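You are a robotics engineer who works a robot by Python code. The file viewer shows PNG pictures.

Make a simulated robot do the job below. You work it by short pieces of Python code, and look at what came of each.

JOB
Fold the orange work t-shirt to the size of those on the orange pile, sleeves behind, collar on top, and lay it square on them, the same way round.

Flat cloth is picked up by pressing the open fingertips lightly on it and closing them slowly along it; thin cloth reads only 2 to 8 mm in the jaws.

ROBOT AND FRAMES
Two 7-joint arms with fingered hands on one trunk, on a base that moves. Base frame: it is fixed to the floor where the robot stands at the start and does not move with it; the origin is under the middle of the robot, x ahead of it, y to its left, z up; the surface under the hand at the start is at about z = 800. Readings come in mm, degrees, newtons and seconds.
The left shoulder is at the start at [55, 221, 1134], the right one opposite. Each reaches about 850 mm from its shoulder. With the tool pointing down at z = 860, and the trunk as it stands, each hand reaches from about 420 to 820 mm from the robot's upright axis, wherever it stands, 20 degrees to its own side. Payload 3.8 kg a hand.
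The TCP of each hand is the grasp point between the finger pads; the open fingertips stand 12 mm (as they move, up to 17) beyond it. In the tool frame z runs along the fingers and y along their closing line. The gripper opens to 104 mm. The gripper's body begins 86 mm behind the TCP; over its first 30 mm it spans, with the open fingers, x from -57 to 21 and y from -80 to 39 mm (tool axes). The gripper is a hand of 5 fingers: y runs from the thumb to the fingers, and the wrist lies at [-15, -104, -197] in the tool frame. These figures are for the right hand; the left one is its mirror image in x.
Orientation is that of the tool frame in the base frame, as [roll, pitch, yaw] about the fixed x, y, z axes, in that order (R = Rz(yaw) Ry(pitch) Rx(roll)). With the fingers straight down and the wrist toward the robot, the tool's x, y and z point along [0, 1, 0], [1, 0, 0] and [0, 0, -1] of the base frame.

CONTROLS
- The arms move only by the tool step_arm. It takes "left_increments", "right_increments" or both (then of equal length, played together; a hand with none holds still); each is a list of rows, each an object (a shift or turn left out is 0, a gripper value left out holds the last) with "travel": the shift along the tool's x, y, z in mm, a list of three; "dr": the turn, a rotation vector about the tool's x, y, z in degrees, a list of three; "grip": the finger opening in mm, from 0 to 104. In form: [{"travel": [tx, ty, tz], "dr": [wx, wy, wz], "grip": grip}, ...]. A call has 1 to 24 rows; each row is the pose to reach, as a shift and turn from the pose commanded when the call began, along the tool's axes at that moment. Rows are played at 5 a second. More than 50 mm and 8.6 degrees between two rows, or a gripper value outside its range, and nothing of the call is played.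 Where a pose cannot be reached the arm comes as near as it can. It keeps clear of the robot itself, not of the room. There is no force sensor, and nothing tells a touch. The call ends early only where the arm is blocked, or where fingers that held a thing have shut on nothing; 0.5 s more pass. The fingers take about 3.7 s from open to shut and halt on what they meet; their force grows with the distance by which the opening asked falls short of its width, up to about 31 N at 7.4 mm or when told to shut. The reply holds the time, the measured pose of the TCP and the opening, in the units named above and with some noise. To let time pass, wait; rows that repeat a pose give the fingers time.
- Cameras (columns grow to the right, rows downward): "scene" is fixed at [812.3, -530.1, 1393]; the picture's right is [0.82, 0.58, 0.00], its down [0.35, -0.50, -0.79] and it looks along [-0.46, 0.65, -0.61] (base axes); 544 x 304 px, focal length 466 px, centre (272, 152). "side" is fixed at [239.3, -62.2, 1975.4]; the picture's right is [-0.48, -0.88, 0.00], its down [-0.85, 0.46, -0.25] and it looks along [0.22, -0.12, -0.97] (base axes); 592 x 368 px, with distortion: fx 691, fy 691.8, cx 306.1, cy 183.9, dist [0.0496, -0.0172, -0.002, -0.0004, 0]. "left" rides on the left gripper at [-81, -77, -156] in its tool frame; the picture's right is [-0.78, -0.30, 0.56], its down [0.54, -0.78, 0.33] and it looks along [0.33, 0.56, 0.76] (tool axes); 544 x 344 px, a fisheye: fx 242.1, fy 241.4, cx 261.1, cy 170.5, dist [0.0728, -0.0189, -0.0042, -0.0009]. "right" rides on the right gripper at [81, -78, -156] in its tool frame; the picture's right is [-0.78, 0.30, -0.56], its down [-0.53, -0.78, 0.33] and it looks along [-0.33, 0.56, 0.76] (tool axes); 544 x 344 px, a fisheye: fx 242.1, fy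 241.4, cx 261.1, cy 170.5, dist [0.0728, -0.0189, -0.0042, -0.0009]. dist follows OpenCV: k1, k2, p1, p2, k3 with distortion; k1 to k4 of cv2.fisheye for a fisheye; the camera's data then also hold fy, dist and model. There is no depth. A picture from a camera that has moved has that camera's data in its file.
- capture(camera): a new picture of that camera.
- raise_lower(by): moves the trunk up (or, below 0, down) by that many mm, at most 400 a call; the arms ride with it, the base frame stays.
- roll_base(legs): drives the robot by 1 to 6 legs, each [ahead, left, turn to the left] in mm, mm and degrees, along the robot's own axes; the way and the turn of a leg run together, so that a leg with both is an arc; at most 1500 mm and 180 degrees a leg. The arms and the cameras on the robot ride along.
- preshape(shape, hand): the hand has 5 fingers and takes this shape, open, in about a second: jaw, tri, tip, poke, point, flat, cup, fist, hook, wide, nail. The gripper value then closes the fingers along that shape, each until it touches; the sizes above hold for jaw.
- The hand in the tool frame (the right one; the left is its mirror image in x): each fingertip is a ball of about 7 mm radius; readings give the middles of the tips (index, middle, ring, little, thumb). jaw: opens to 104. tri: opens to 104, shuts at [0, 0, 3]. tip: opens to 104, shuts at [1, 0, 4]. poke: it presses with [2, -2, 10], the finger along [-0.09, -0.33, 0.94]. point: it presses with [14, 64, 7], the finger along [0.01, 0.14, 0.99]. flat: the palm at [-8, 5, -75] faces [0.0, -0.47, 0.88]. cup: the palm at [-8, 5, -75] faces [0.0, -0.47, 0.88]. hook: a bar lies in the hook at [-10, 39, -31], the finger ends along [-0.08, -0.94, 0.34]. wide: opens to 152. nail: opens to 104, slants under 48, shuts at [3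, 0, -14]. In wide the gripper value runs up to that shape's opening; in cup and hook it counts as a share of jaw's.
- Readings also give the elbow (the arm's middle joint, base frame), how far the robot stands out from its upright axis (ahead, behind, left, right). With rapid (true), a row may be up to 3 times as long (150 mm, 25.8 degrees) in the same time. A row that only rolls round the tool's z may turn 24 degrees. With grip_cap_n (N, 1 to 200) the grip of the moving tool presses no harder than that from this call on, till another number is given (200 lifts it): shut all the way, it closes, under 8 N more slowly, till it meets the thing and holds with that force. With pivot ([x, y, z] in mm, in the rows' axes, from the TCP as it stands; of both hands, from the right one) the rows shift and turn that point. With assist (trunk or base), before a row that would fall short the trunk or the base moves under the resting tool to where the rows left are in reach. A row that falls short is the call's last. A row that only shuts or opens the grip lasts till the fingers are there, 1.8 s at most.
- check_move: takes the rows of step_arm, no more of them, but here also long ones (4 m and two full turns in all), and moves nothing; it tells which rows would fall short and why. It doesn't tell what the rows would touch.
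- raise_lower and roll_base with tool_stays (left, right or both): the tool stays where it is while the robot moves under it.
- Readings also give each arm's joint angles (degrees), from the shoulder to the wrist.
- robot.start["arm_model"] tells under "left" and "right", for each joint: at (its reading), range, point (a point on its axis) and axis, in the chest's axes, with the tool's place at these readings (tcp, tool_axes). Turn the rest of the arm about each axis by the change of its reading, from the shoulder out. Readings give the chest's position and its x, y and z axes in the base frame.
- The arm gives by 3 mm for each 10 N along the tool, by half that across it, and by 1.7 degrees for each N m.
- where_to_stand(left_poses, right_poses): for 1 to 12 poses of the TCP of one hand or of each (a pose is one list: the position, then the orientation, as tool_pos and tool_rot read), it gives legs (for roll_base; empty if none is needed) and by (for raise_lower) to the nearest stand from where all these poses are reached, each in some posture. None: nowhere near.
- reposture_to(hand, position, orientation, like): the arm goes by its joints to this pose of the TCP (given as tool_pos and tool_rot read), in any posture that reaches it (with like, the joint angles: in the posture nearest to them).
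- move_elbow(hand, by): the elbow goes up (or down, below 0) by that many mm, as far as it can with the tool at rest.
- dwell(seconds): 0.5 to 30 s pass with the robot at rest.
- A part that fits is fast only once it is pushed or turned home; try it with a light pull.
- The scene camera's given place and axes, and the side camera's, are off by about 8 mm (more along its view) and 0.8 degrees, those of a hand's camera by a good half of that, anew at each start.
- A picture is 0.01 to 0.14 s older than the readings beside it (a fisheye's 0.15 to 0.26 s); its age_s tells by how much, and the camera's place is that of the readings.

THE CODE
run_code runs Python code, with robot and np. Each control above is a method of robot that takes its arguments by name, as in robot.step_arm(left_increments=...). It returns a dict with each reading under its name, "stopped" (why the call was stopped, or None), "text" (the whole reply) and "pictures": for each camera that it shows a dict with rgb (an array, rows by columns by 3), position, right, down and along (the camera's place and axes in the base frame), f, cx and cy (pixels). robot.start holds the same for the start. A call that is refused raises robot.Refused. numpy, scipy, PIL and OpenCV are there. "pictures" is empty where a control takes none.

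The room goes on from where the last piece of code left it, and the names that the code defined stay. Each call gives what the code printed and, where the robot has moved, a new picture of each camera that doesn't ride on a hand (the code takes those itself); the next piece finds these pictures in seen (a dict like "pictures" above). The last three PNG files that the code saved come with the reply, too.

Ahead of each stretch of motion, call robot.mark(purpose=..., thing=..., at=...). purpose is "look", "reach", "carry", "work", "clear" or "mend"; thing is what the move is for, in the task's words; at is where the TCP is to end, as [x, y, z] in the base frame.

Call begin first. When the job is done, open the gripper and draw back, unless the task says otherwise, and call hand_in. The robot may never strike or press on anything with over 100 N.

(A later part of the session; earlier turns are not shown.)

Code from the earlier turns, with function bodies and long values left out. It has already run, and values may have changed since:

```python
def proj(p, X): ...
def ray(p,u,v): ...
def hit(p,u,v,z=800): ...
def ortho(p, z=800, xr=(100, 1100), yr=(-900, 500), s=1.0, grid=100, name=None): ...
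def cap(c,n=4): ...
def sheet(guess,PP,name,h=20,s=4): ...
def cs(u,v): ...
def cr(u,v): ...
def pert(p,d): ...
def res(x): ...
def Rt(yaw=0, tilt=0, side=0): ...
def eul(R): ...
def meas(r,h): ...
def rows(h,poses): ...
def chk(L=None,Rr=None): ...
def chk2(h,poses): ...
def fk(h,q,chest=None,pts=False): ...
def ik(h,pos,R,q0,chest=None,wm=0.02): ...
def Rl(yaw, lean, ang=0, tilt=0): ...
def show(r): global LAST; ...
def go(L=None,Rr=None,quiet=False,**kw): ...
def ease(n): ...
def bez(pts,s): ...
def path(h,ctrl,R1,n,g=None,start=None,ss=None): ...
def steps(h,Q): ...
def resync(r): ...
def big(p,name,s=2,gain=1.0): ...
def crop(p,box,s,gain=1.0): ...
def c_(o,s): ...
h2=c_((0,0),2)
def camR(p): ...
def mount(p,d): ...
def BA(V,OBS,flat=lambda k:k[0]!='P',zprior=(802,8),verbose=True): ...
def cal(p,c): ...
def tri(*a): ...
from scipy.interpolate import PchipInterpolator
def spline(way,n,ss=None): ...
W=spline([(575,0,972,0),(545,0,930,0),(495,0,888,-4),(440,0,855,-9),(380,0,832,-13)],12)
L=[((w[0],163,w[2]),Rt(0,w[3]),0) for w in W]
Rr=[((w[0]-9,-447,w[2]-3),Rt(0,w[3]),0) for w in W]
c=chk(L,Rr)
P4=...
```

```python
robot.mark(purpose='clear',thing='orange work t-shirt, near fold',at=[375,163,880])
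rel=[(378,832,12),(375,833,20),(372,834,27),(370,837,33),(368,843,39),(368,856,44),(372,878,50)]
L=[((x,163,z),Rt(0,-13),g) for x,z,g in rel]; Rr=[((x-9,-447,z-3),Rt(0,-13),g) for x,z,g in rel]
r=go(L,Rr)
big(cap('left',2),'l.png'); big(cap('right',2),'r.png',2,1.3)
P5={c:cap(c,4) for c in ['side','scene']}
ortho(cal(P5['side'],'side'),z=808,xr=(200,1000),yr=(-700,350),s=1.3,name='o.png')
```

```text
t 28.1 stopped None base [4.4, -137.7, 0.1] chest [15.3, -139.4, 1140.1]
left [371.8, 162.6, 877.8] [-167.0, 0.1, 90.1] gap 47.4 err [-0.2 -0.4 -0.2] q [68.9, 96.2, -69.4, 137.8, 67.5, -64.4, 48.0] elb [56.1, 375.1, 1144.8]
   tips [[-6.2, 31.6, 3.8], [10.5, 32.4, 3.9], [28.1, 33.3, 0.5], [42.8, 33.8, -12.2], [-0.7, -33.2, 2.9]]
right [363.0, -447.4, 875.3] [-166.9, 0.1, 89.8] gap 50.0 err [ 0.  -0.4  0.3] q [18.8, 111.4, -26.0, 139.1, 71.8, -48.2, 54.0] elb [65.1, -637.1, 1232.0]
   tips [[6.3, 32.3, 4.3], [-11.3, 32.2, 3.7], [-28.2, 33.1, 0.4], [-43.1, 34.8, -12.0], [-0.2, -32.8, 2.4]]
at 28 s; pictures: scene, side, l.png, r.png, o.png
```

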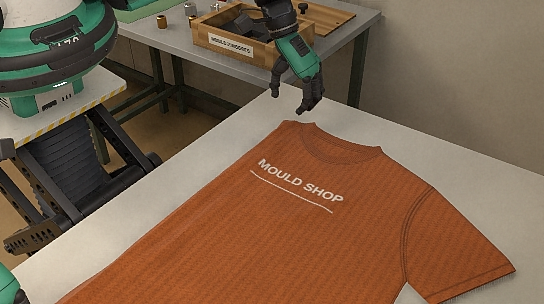

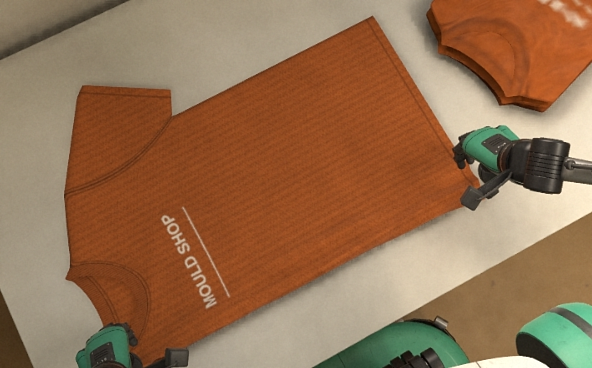

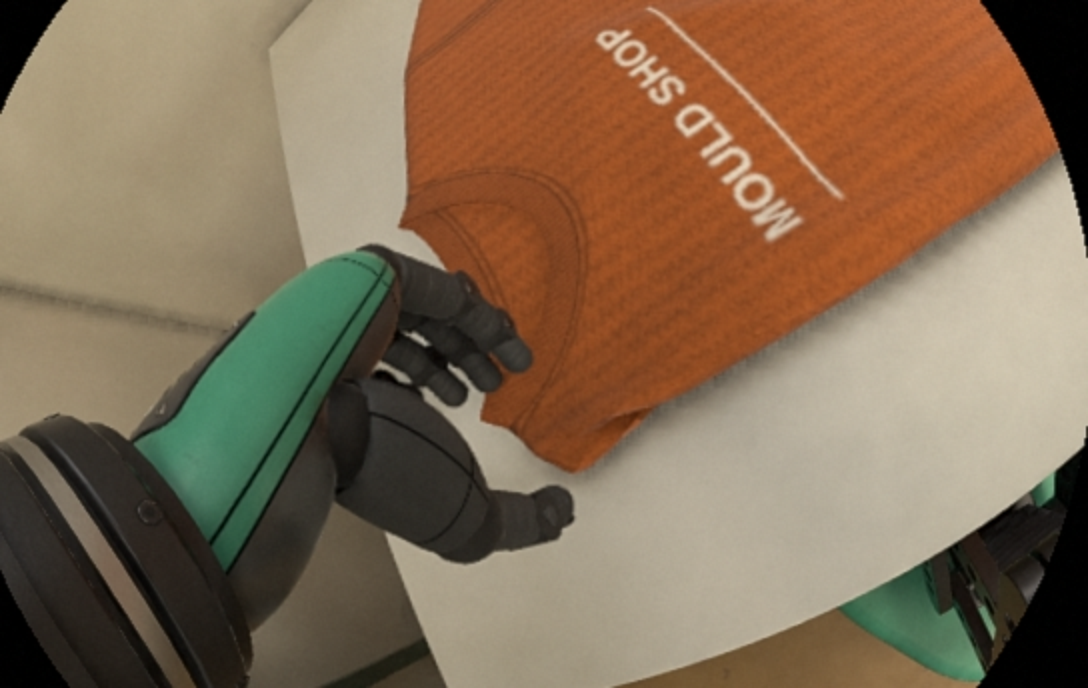

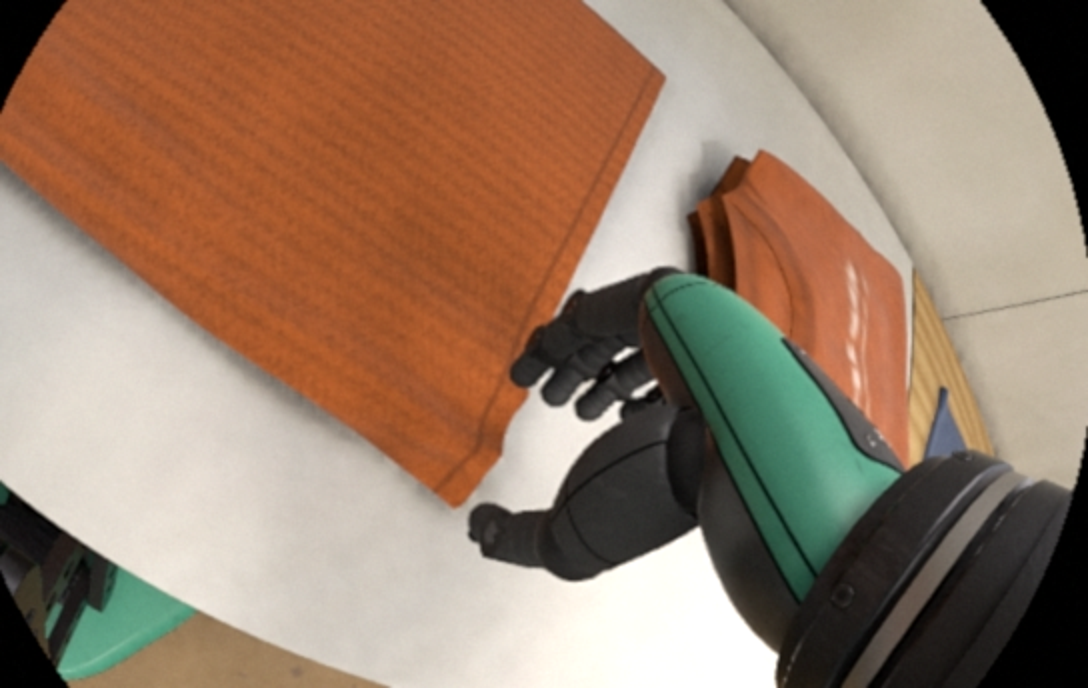

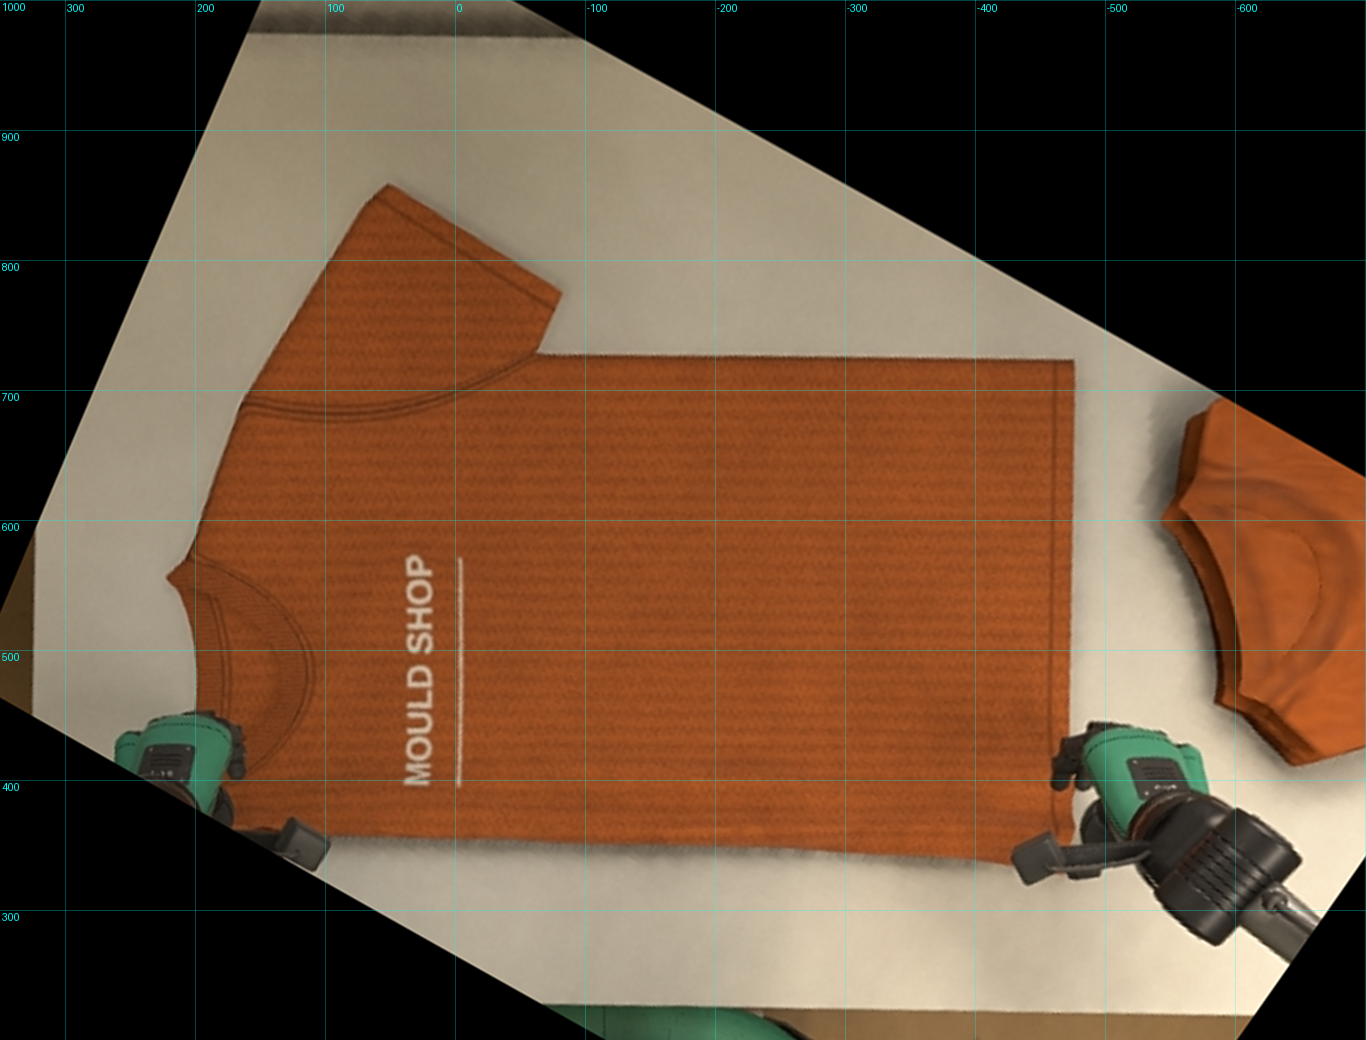

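```python
robot.mark(purpose='reach',thing='orange work t-shirt, far fold line',at=[627,152,814])
L=path('left',[(450,160,905),(627,152,900),(627,152,826)],Rt(),11,58)+[((627,152,z),Rt(),58) for z in(818,814)]
Rr=path('right',[(440,-445,902),(616,-444,897),(616,-444,823)],Rt(),11,58)+[((616,-444,z),Rt(),58) for z in(814.5,810.5)]
print(steps('left',L),steps('right',Rr))
r=go(L,Rr)
P6={c:cap(c,3) for c in ['side','left','right']}
big(P6['left'],'l.png'); big(P6['right'],'r.png',2,1.3)
ortho(cal(P6['side'],'side'),z=810,xr=(200,1000),yr=(-700,350),s=1.3,name='o.png')
```

```text
(np.float64(35.540850296856526), np.float64(1.616196747045624)) (np.float64(35.27867080202871), np.float64(1.616196747045624))
t 31.3 stopped None base [4.4, -137.7, 0.1] chest [14.5, -139.5, 1139.9]
left [627.3, 152.0, 817.4] [179.8, -0.1, 90.0] gap 57.7 err [0.3 0.  3.4] q [73.7, 55.5, -75.0, 87.0, 53.4, -52.3, 39.5] elb [228.0, 307.0, 1060.0]
   tips [[-6.5, 35.7, 4.1], [10.9, 36.7, 4.2], [27.9, 35.8, -0.5], [42.9, 37.8, -12.2], [-0.2, -36.9, 3.1]]
right [616.1, -445.1, 812.3] [179.7, 0.0, 90.2] gap 58.1 err [ 0.1 -1.1  1.8] q [43.3, 45.0, -31.0, 89.2, 39.7, -65.3, 22.8] elb [199.0, -556.1, 969.0]
   tips [[6.3, 36.3, 4.4], [-11.8, 35.5, 4.0], [-27.9, 36.3, 0.4], [-43.0, 38.8, -12.4], [0.5, -37.7, 3.6]]
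at 31 s; pictures: scene, side, l.png, r.png, o.png
```

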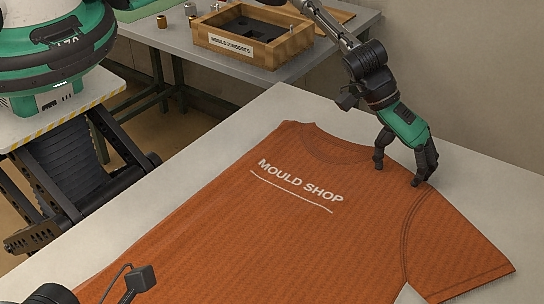

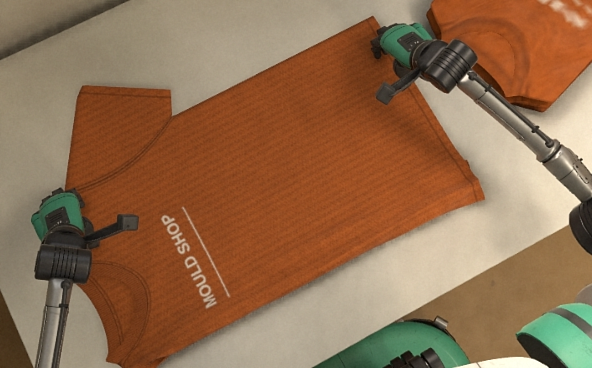

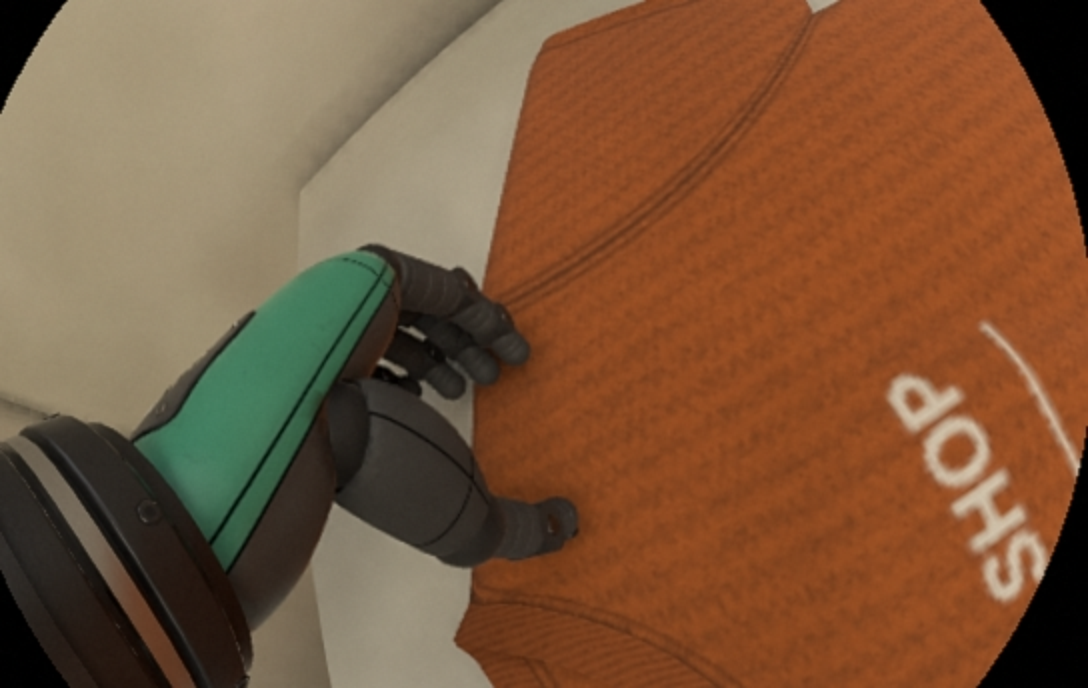

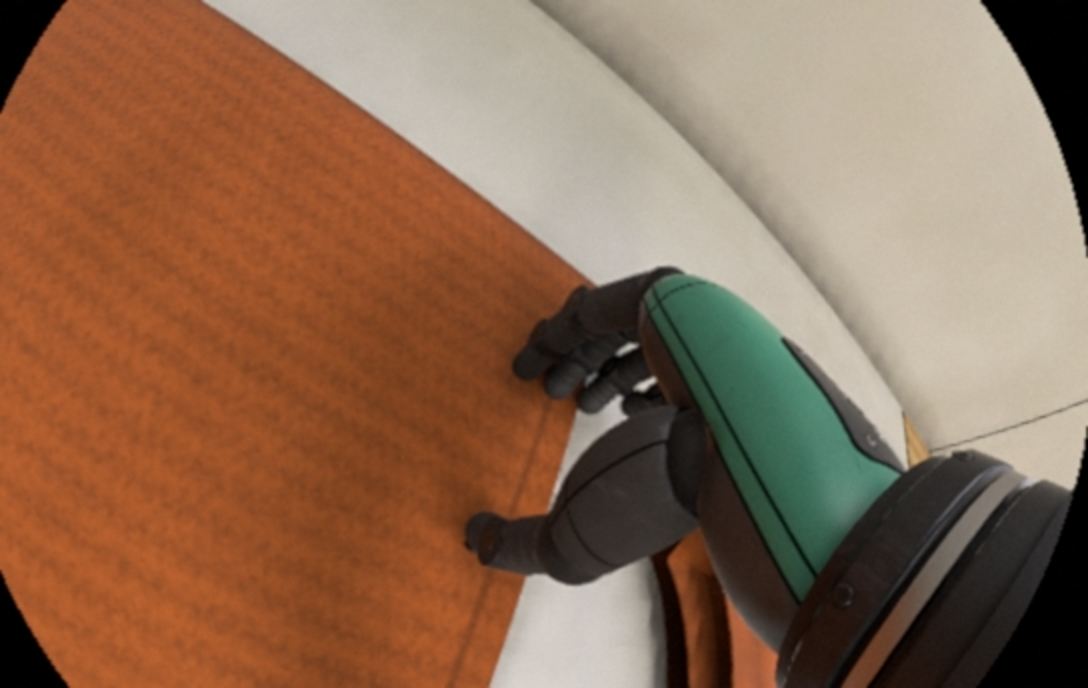

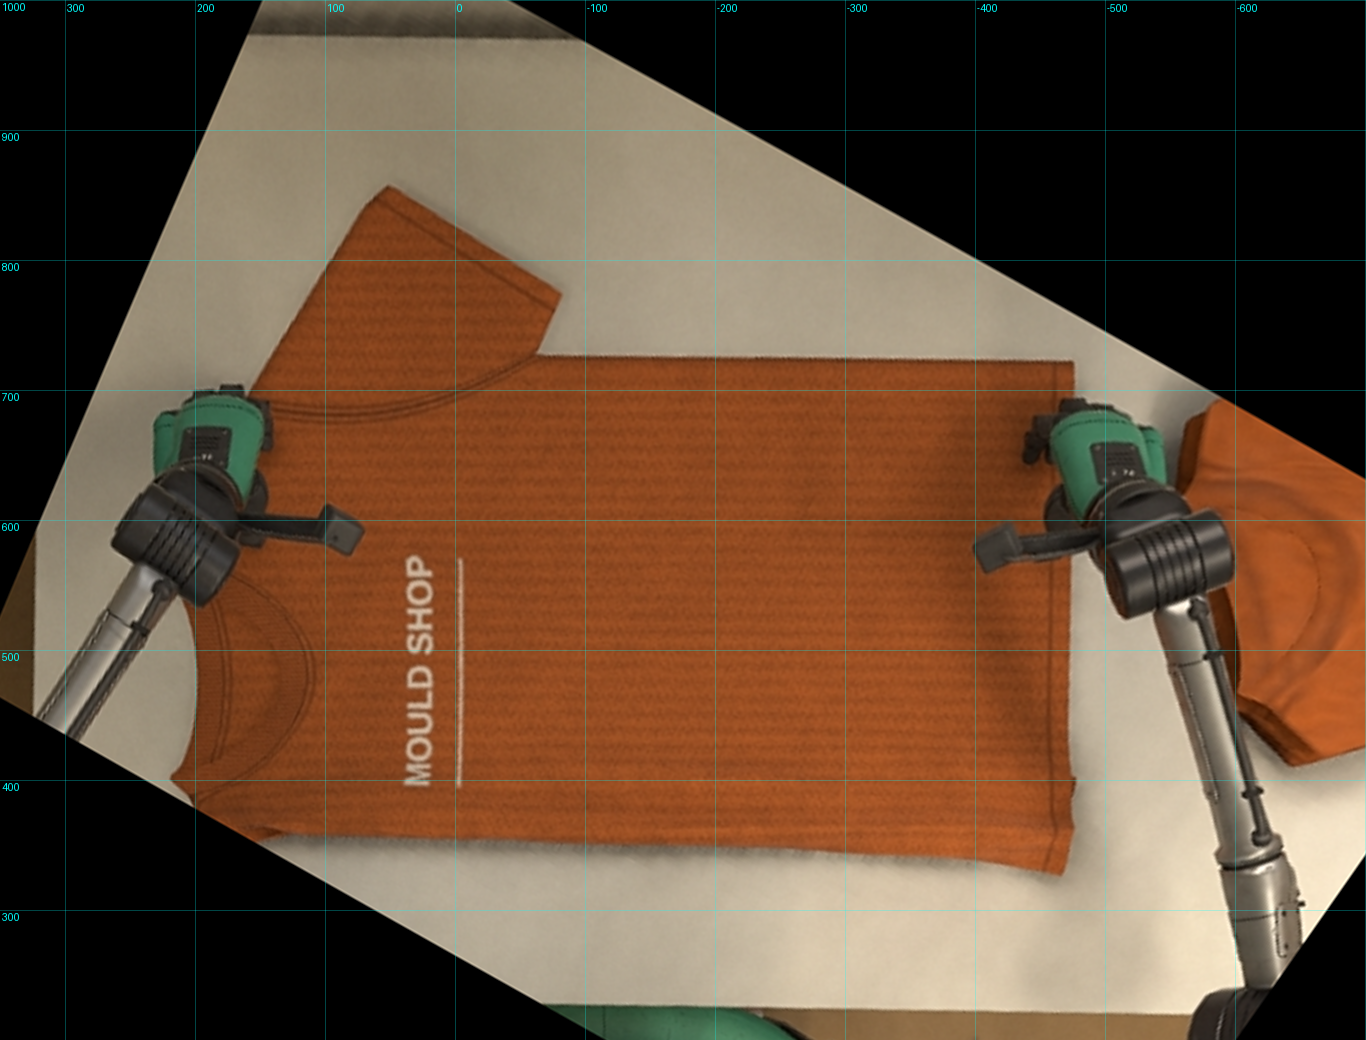

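```python
gs=list(np.linspace(58,0,16))[1:]+[0,0]
sh=[min((58-g)/2,25) for g in gs]
r=go([((627-s,152,814),Rt(),g) for g,s in zip(gs,sh)],[((616-s,-444,810.3),Rt(),g) for g,s in zip(gs,sh)])
big(cap('left',2),'l.png'); big(cap('right',2),'r.png',2,1.3)
W=spline([(602,0,814,0),(585,0,845,0),(520,0,915,-4),(440,0,995,-10),(385,0,1040,-15),(350,0,1047,-18)],15)
L=[((w[0],152+min(3,i),w[2]),Rt(0,w[3]),0) for i,w in enumerate(W)]; Rr=[((w[0]-11,-444-min(3,i),w[2]-3.7),Rt(0,w[3]),0) for i,w in enumerate(W)]
print(steps('left',L)); chk(L,Rr)
```

```text
t 35.5 stopped None base [4.4, -137.6, 0.1] chest [14.1, -139.6, 1139.9]
left [601.8, 151.5, 818.0] [179.7, 0.0, 90.0] gap 4.4 err [-0.2 -0.5  4. ] q [71.9, 59.9, -74.7, 94.1, 51.6, -52.9, 43.0] elb [209.8, 320.0, 1063.0]
   tips [[-3.9, 14.8, 5.8], [10.7, 3.9, 1.9], [27.8, 5.3, 1.6], [43.2, 7.6, -12.7], [-4.0, 2.5, -1.2]]
right [591.0, -444.8, 813.4] [179.6, -0.2, 90.1] gap 2.2 err [ 0.  -0.8  3.1] q [38.6, 48.7, -29.2, 95.9, 40.1, -65.7, 25.9] elb [178.0, -570.1, 969.8]
   tips [[4.5, 12.6, 5.3], [-12.5, 7.3, 2.8], [-27.9, 3.8, 1.5], [-42.8, 6.0, -12.6], [1.5, 1.4, -0.2]]
(np.float64(32.072886558084036), np.float64(1.8581038423665637))
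every row is in reach
left fingertips at the last pose, as now bent (base frame): [[362.0, 149.0, 1038.0], [353.0, 165.0, 1045.0], [354.0, 182.0, 1045.0], [360.0, 197.0, 1057.0], [353.0, 150.0, 1047.0]]
right fingertips at the last pose, as now bent (base frame): [[351.0, -442.0, 1034.0], [346.0, -460.0, 1038.0], [342.0, -476.0, 1042.0], [348.0, -491.0, 1053.0], [341.0, -447.0, 1044.0]]
at 36 s; pictures: scene, side, l.png, r.png
```

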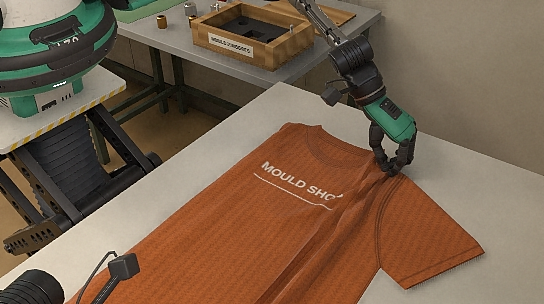

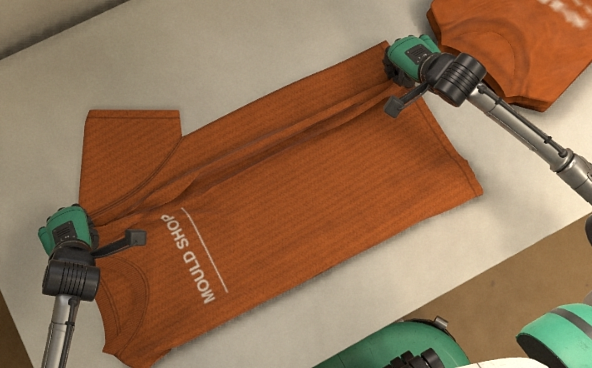

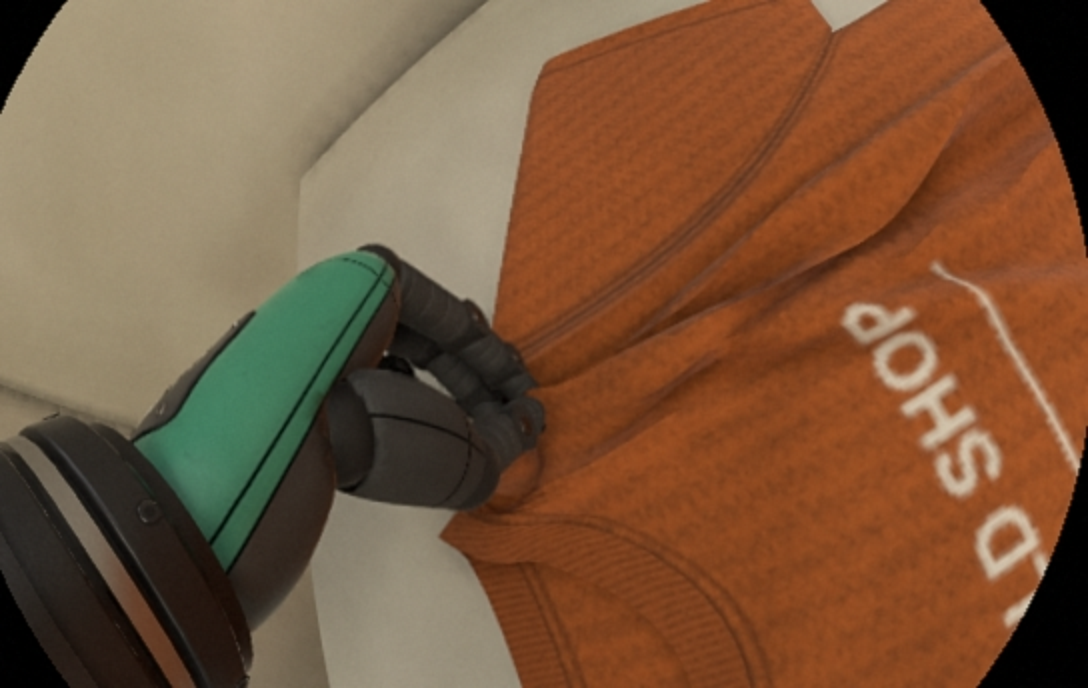

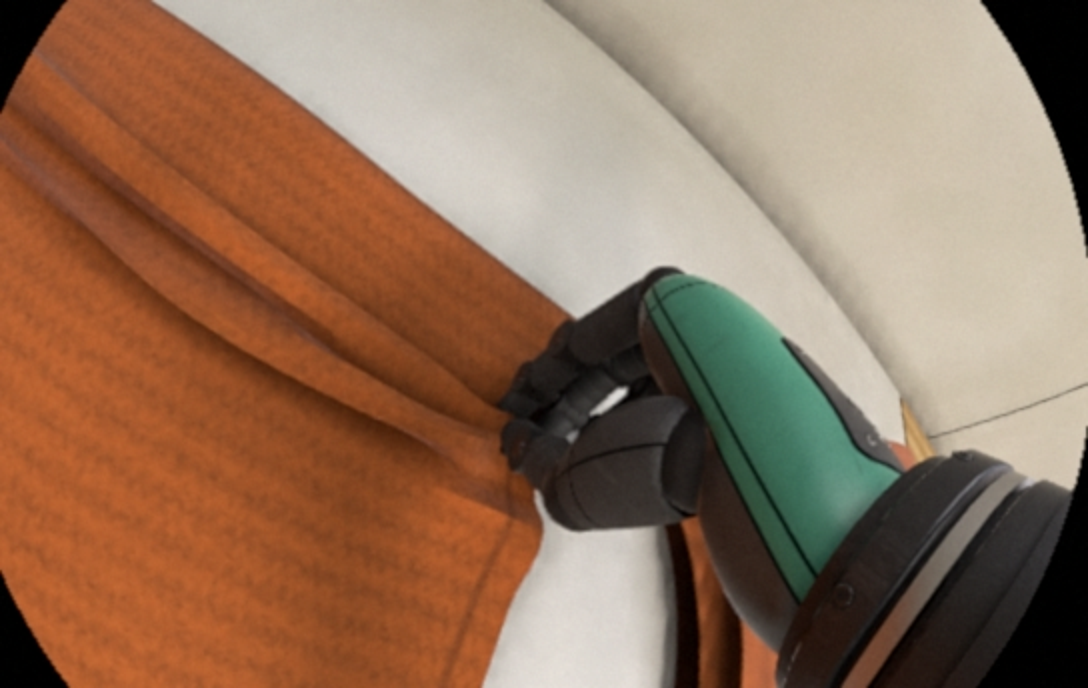

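```python
robot.mark(purpose='work',thing='orange work t-shirt, fold far side behind',at=[350,155,1047])
print([l[0] for l in L[:5]])
r=go(L[:4],Rr[:4])
big(cap('left',2),'l.png'); big(cap('right',2),'r.png',2,1.3); big(cap('scene',2),'s.png')
```

```text
[(np.float64(597.3006223500108), 152, np.float64(823.7147291421493)), (np.float64(589.8268330632435), 153, np.float64(837.4011317911065)), (np.float64(578.6785438347036), 154, np.float64(853.71277682614)), (np.float64(563.0634376813044), 155, np.float64(871.9037784233997)), (np.float64(543.5831435767485), 155, np.float64(891.6008224341101))]
t 37.3 stopped None base [4.4, -137.7, 0.1] chest [16.1, -139.2, 1139.2]
left [562.8, 155.3, 872.0] [-179.3, 0.0, 90.1] gap 3.0 err [-0.3  0.3  0.1] q [74.3, 68.2, -71.3, 106.4, 56.0, -60.2, 43.7] elb [180.0, 343.0, 1085.9]
   tips [[-5.0, 15.5, 4.8], [10.8, 3.1, 1.1], [27.7, 3.4, 2.0], [43.0, 6.1, -11.9], [-4.1, 3.1, -0.6]]
right [552.7, -447.7, 868.3] [-179.3, 0.2, 90.1] gap 1.5 err [ 0.6 -0.7  0.1] q [37.2, 57.3, -25.3, 108.1, 46.3, -72.9, 30.1] elb [159.0, -599.2, 996.9]
   tips [[6.4, 13.8, 4.4], [-11.8, 8.0, 4.3], [-28.1, 2.7, 0.7], [-43.5, 5.0, -11.7], [0.7, 2.1, -1.2]]
at 38 s; pictures: scene, side, l.png, r.png, s.png
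```

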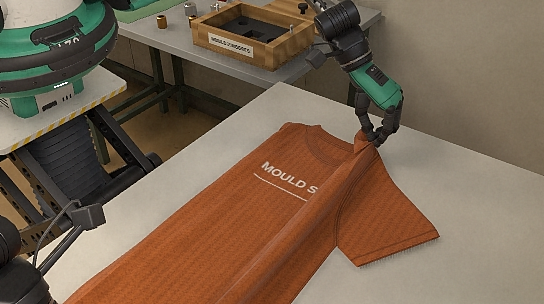

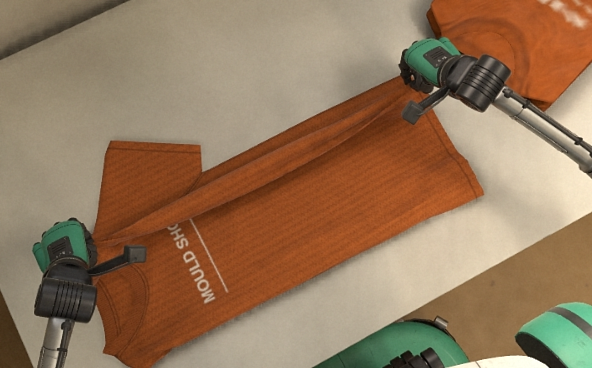

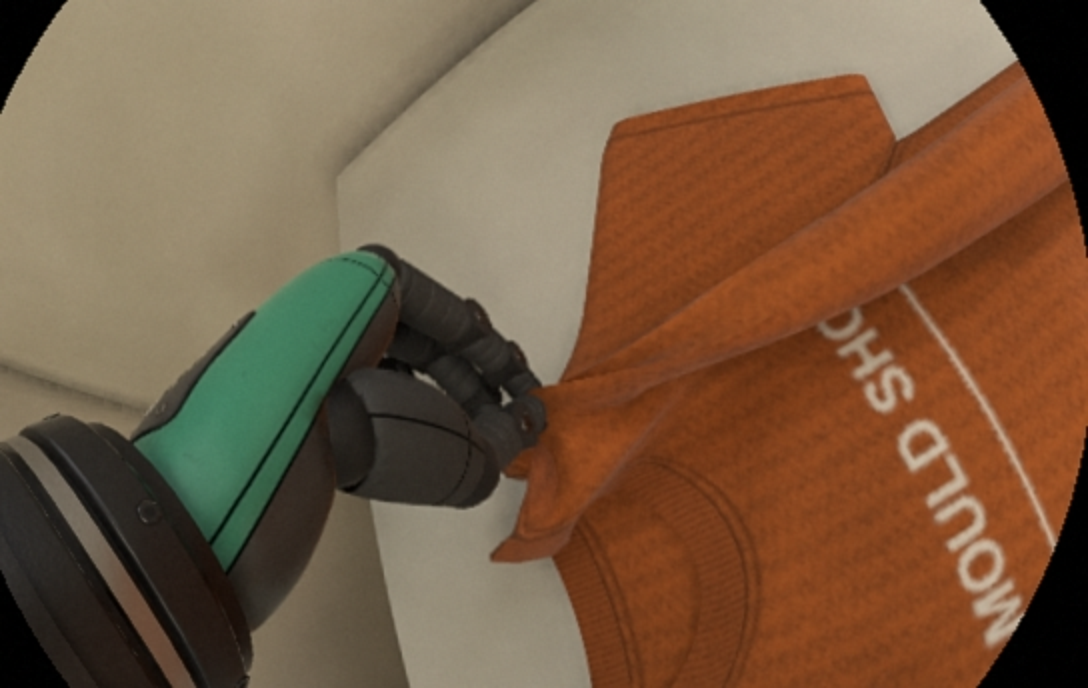

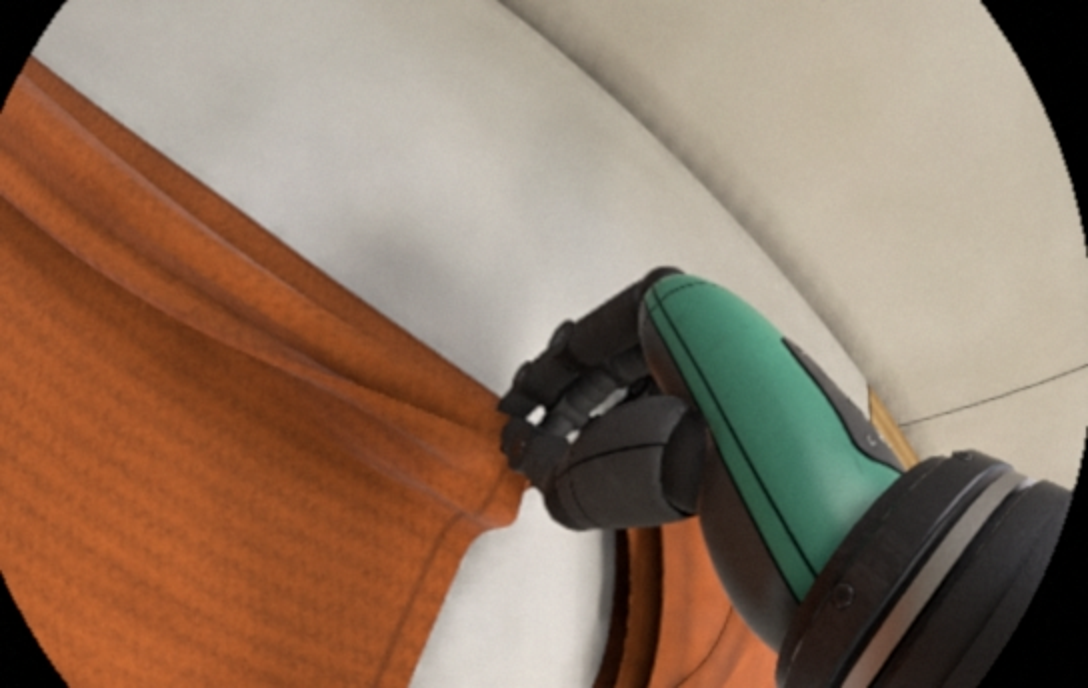

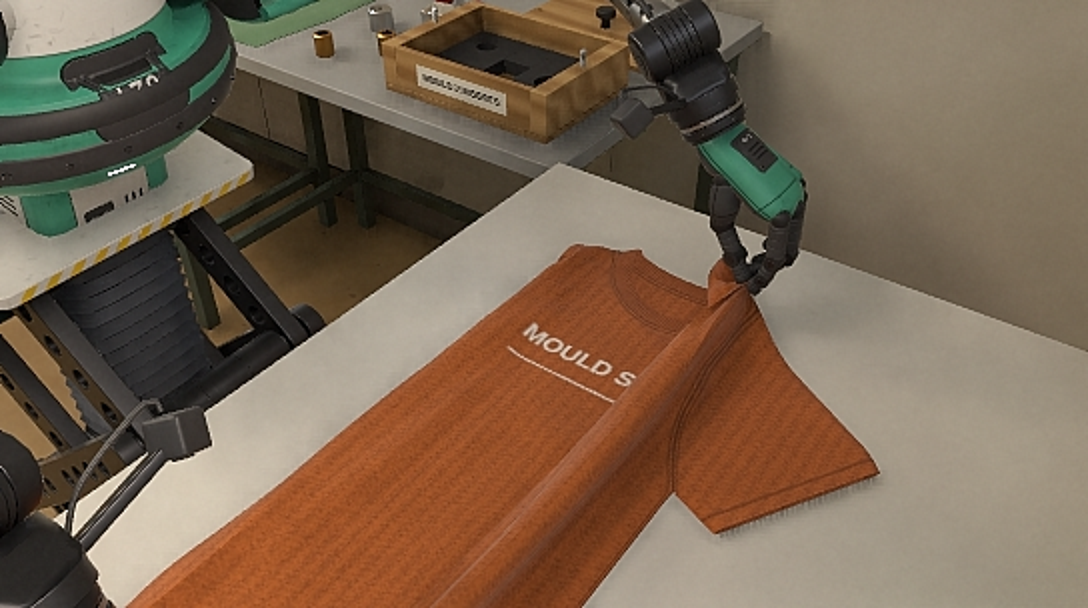

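```python
W=spline([(563,0,872,-0.7),(520,0,917,-4),(440,0,997,-10),(390,0,1040,-15),(360,0,1047,-18)],11)
L=[((w[0],155,w[2]),Rt(0,w[3]),0) for i,w in enumerate(W)]; Rr=[((w[0]-11,-447,w[2]-3.7),Rt(0,w[3]),0) for i,w in enumerate(W)]
r=go(L,Rr)
P7={c:cap(c,3) for c in ['side','left','right','scene']}
big(P7['left'],'l.png'); big(P7['side'],'o.png'); big(P7['scene'],'s.png')
```

```text
t 40.5 stopped None base [4.4, -137.7, 0.1] chest [15.2, -139.3, 1138.4]
left [359.3, 155.0, 1047.2] [-162.3, 0.0, 90.1] gap 3.0 err [-0.7  0.   0.2] q [89.0, 87.9, -52.7, 131.6, 94.5, -96.7, 43.6] elb [90.9, 372.9, 1144.0]
   tips [[-5.0, 15.5, 4.8], [10.8, 3.1, 1.1], [27.7, 3.4, 2.0], [43.0, 6.1, -11.9], [-4.1, 3.1, -0.6]]
right [348.8, -447.4, 1043.2] [-162.3, 0.0, 89.7] gap 1.5 err [-0.2 -0.4 -0.1] q [25.0, 79.3, 14.7, 133.0, 89.7, -105.6, 41.6] elb [96.1, -649.1, 1095.1]
   tips [[6.4, 13.8, 4.4], [-11.8, 8.0, 4.3], [-28.1, 2.7, 0.7], [-43.5, 5.0, -11.7], [0.7, 2.1, -1.2]]
at 42 s; pictures: scene, side, l.png, o.png, s.png
```

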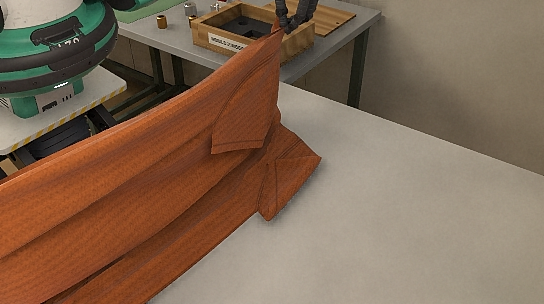

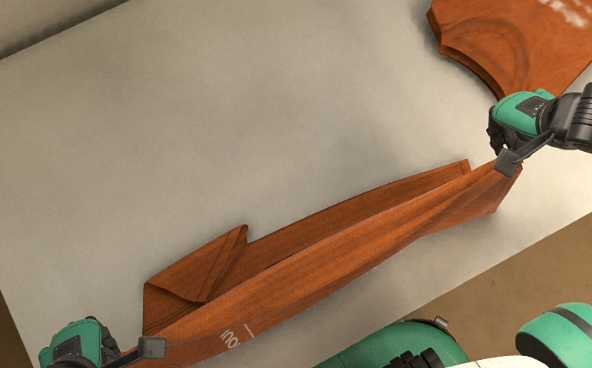

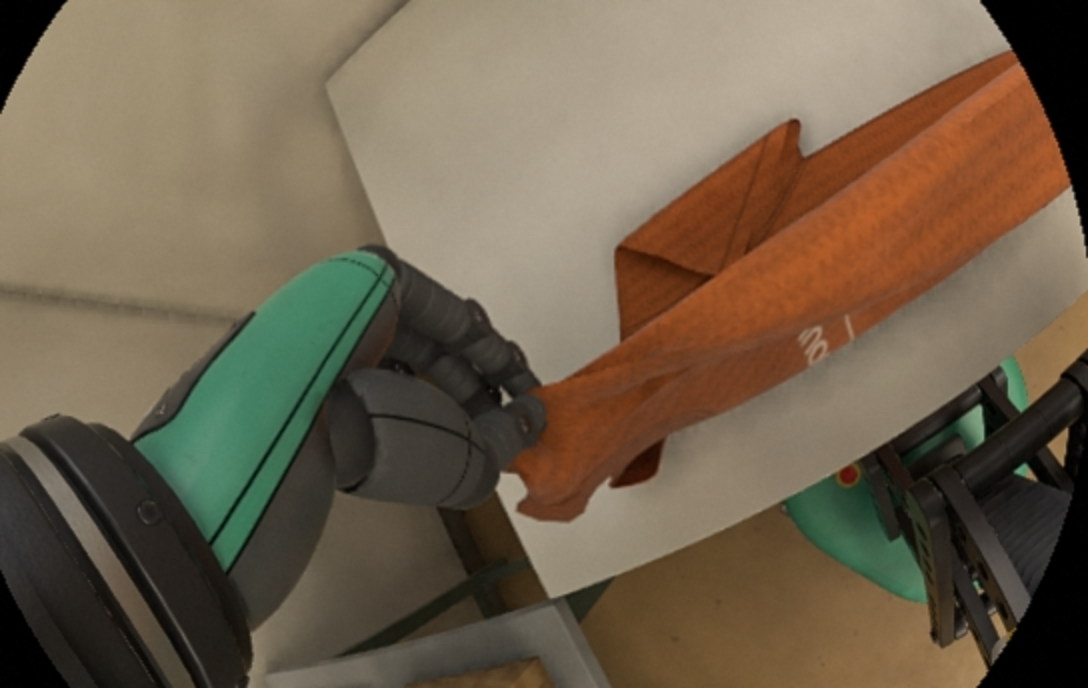

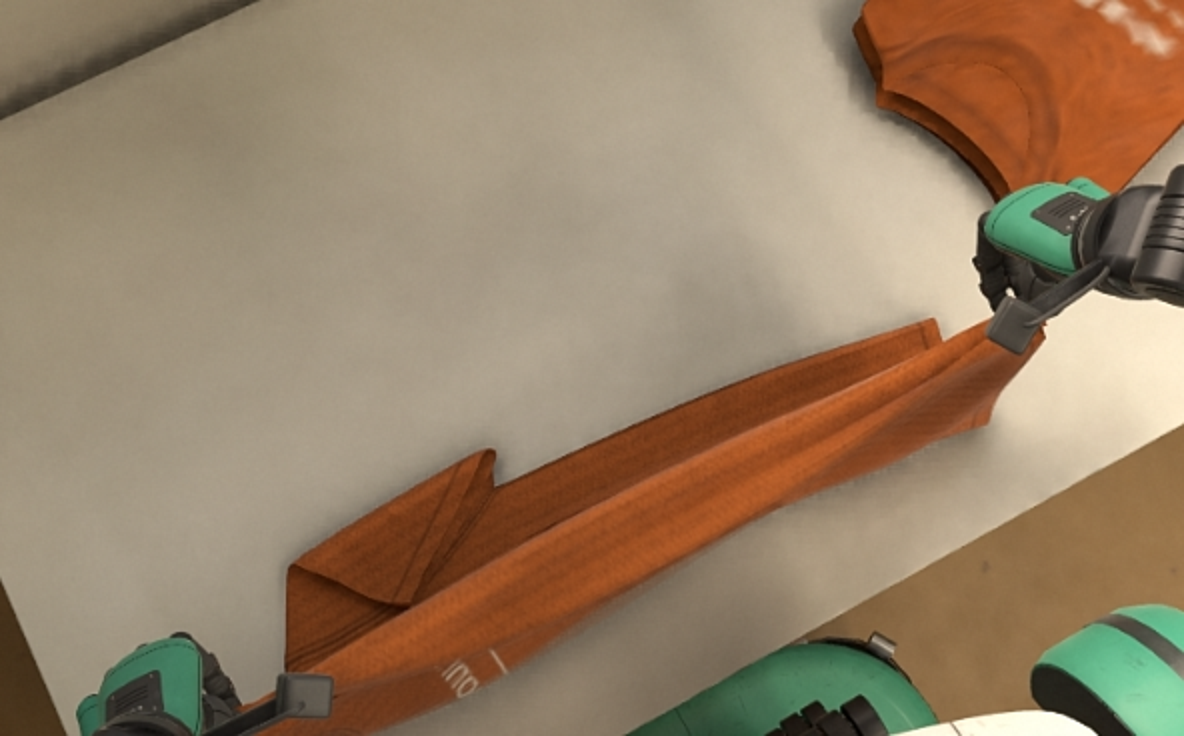

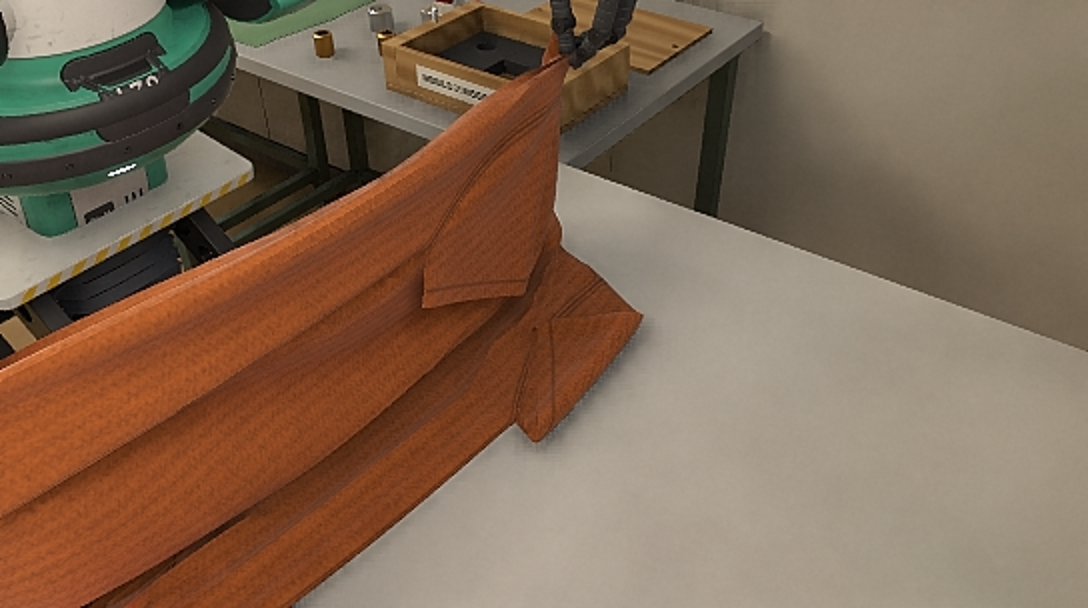

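```python
Sc=cal(P7['scene'],'scene'); Sd=cal(P7['side'],'side')
def hitx(p,u,v,x):
    d=ray(p,u,v); return (p['position']+d*(x-p['position'][0])/d[0]).round(0)
for x in(340,360,380,400): print(x,'tip',hitx(Sc,*h2(526,293),x),'low',hitx(Sc,*h2(423,306),x))
print(tri((Sc,h2(642,315)),(Sd,h2(290,567))),tri((Sc,h2(537,443)),(Sd,h2(492,449))),tri((Sc,h2(552,320)),(Sd,h2(408,605))))
ortho(Sd,z=810,xr=(200,700),yr=(-700,350),s=1.3,name='o.png')
big(P7['right'],'r.png',2,1.3)
```

```text
340 tip [340. 111. 780.] low [340. -47. 864.]
360 tip [360.  84. 805.] low [360. -67. 886.]
380 tip [380.  57. 831.] low [380. -87. 909.]
400 tip [400.  30. 857.] low [ 400. -108.  931.]
(array([482.4, 109.2, 815.7]), [array([-0.1,  0.1]), array([-0.1, -0.1])]) (array([491.1, -83.9, 807.5]), [array([-0.8,  0.2]), array([-0.8, -0.3])]) (array([411.6,  42.9, 819. ]), [array([-4. ,  0.9]), array([-4.5, -1.6])])
at 42 s; pictures: o.png, r.png
```

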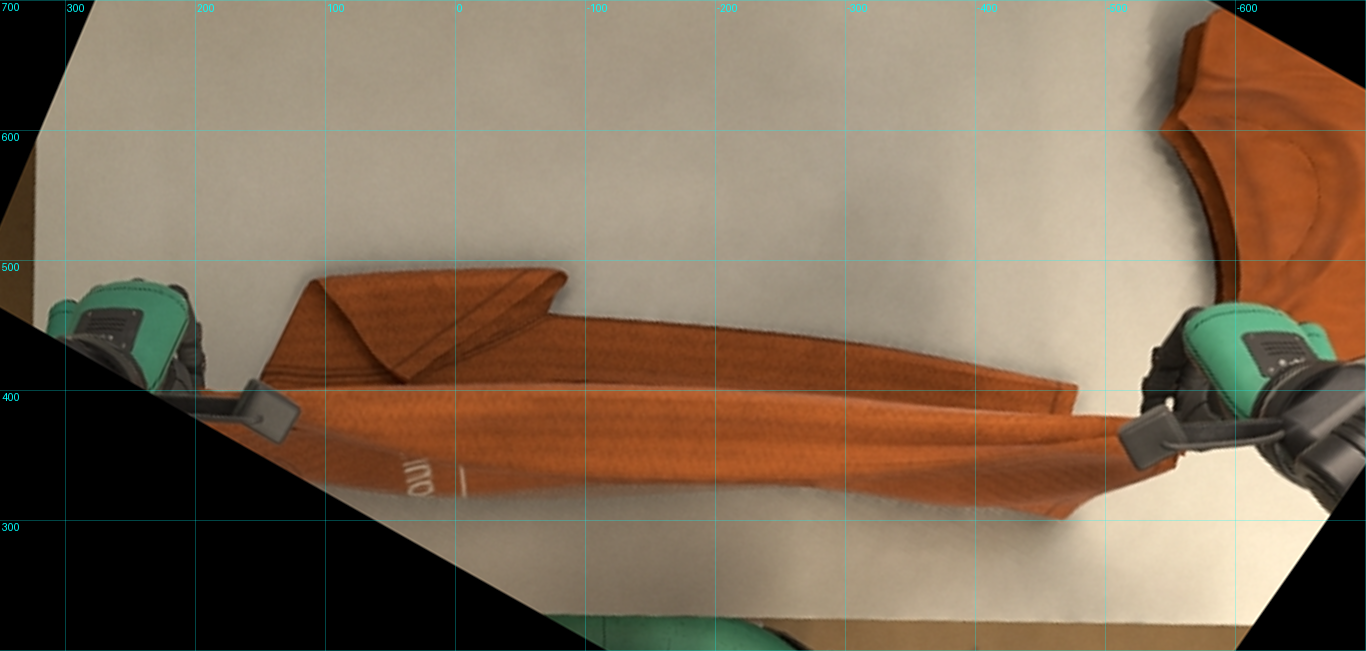

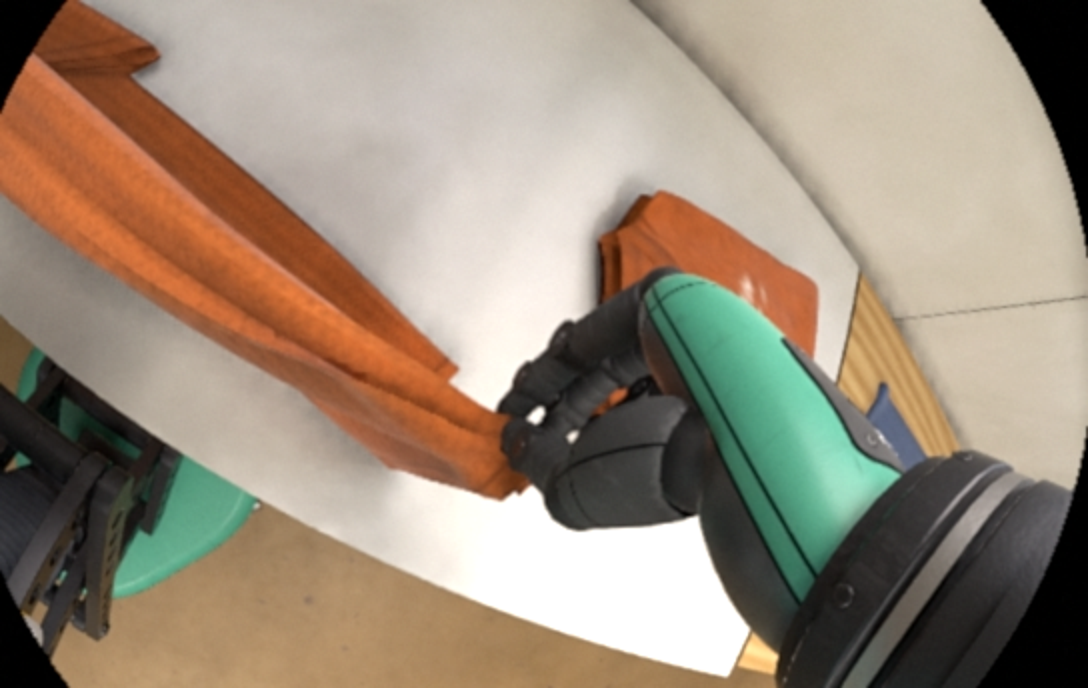

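```python
robot.mark(purpose='work',thing='orange work t-shirt, fold far side behind',at=[606,155,832])
W=spline([(360,0,1047,-18),(368,0,1020,-17),(410,0,990,-15),(455,0,950,-13),(490,0,912,-11)],10)
L=[((w[0],155,w[2]),Rt(0,w[3]),0) for i,w in enumerate(W)]; Rr=[((w[0]-11,-447,w[2]-3.7),Rt(0,w[3]),0) for i,w in enumerate(W)]
r=go(L,Rr)
P8={c:cap(c,3) for c in ['side','left','right','scene']}
big(P8['right'],'r.png',2,1.3); big(P8['side'],'o.png'); big(P8['scene'],'s.png')
```

```text
t 44.5 stopped None base [4.5, -137.7, 0.1] chest [15.7, -139.3, 1138.1]
left [489.9, 154.7, 912.5] [-169.0, 0.1, 90.0] gap 3.0 err [-0.1 -0.3  0.5] q [81.1, 75.2, -71.2, 115.9, 69.5, -73.3, 41.9] elb [153.9, 357.0, 1110.0]
   tips [[-5.0, 15.5, 4.8], [10.8, 3.1, 1.1], [27.7, 3.4, 2.0], [42.8, 4.7, -12.0], [-4.1, 4.0, -1.1]]
right [479.5, -447.5, 908.4] [-169.0, 0.0, 90.1] gap 1.5 err [ 0.5 -0.5  0.1] q [36.9, 65.3, -20.6, 117.5, 59.7, -86.4, 33.4] elb [142.0, -621.1, 1029.2]
   tips [[6.4, 13.8, 4.4], [-11.8, 8.0, 4.3], [-28.1, 2.7, 0.7], [-43.5, 5.0, -11.7], [0.7, 2.1, -1.2]]
at 45 s; pictures: scene, side, r.png, o.png, s.png
```

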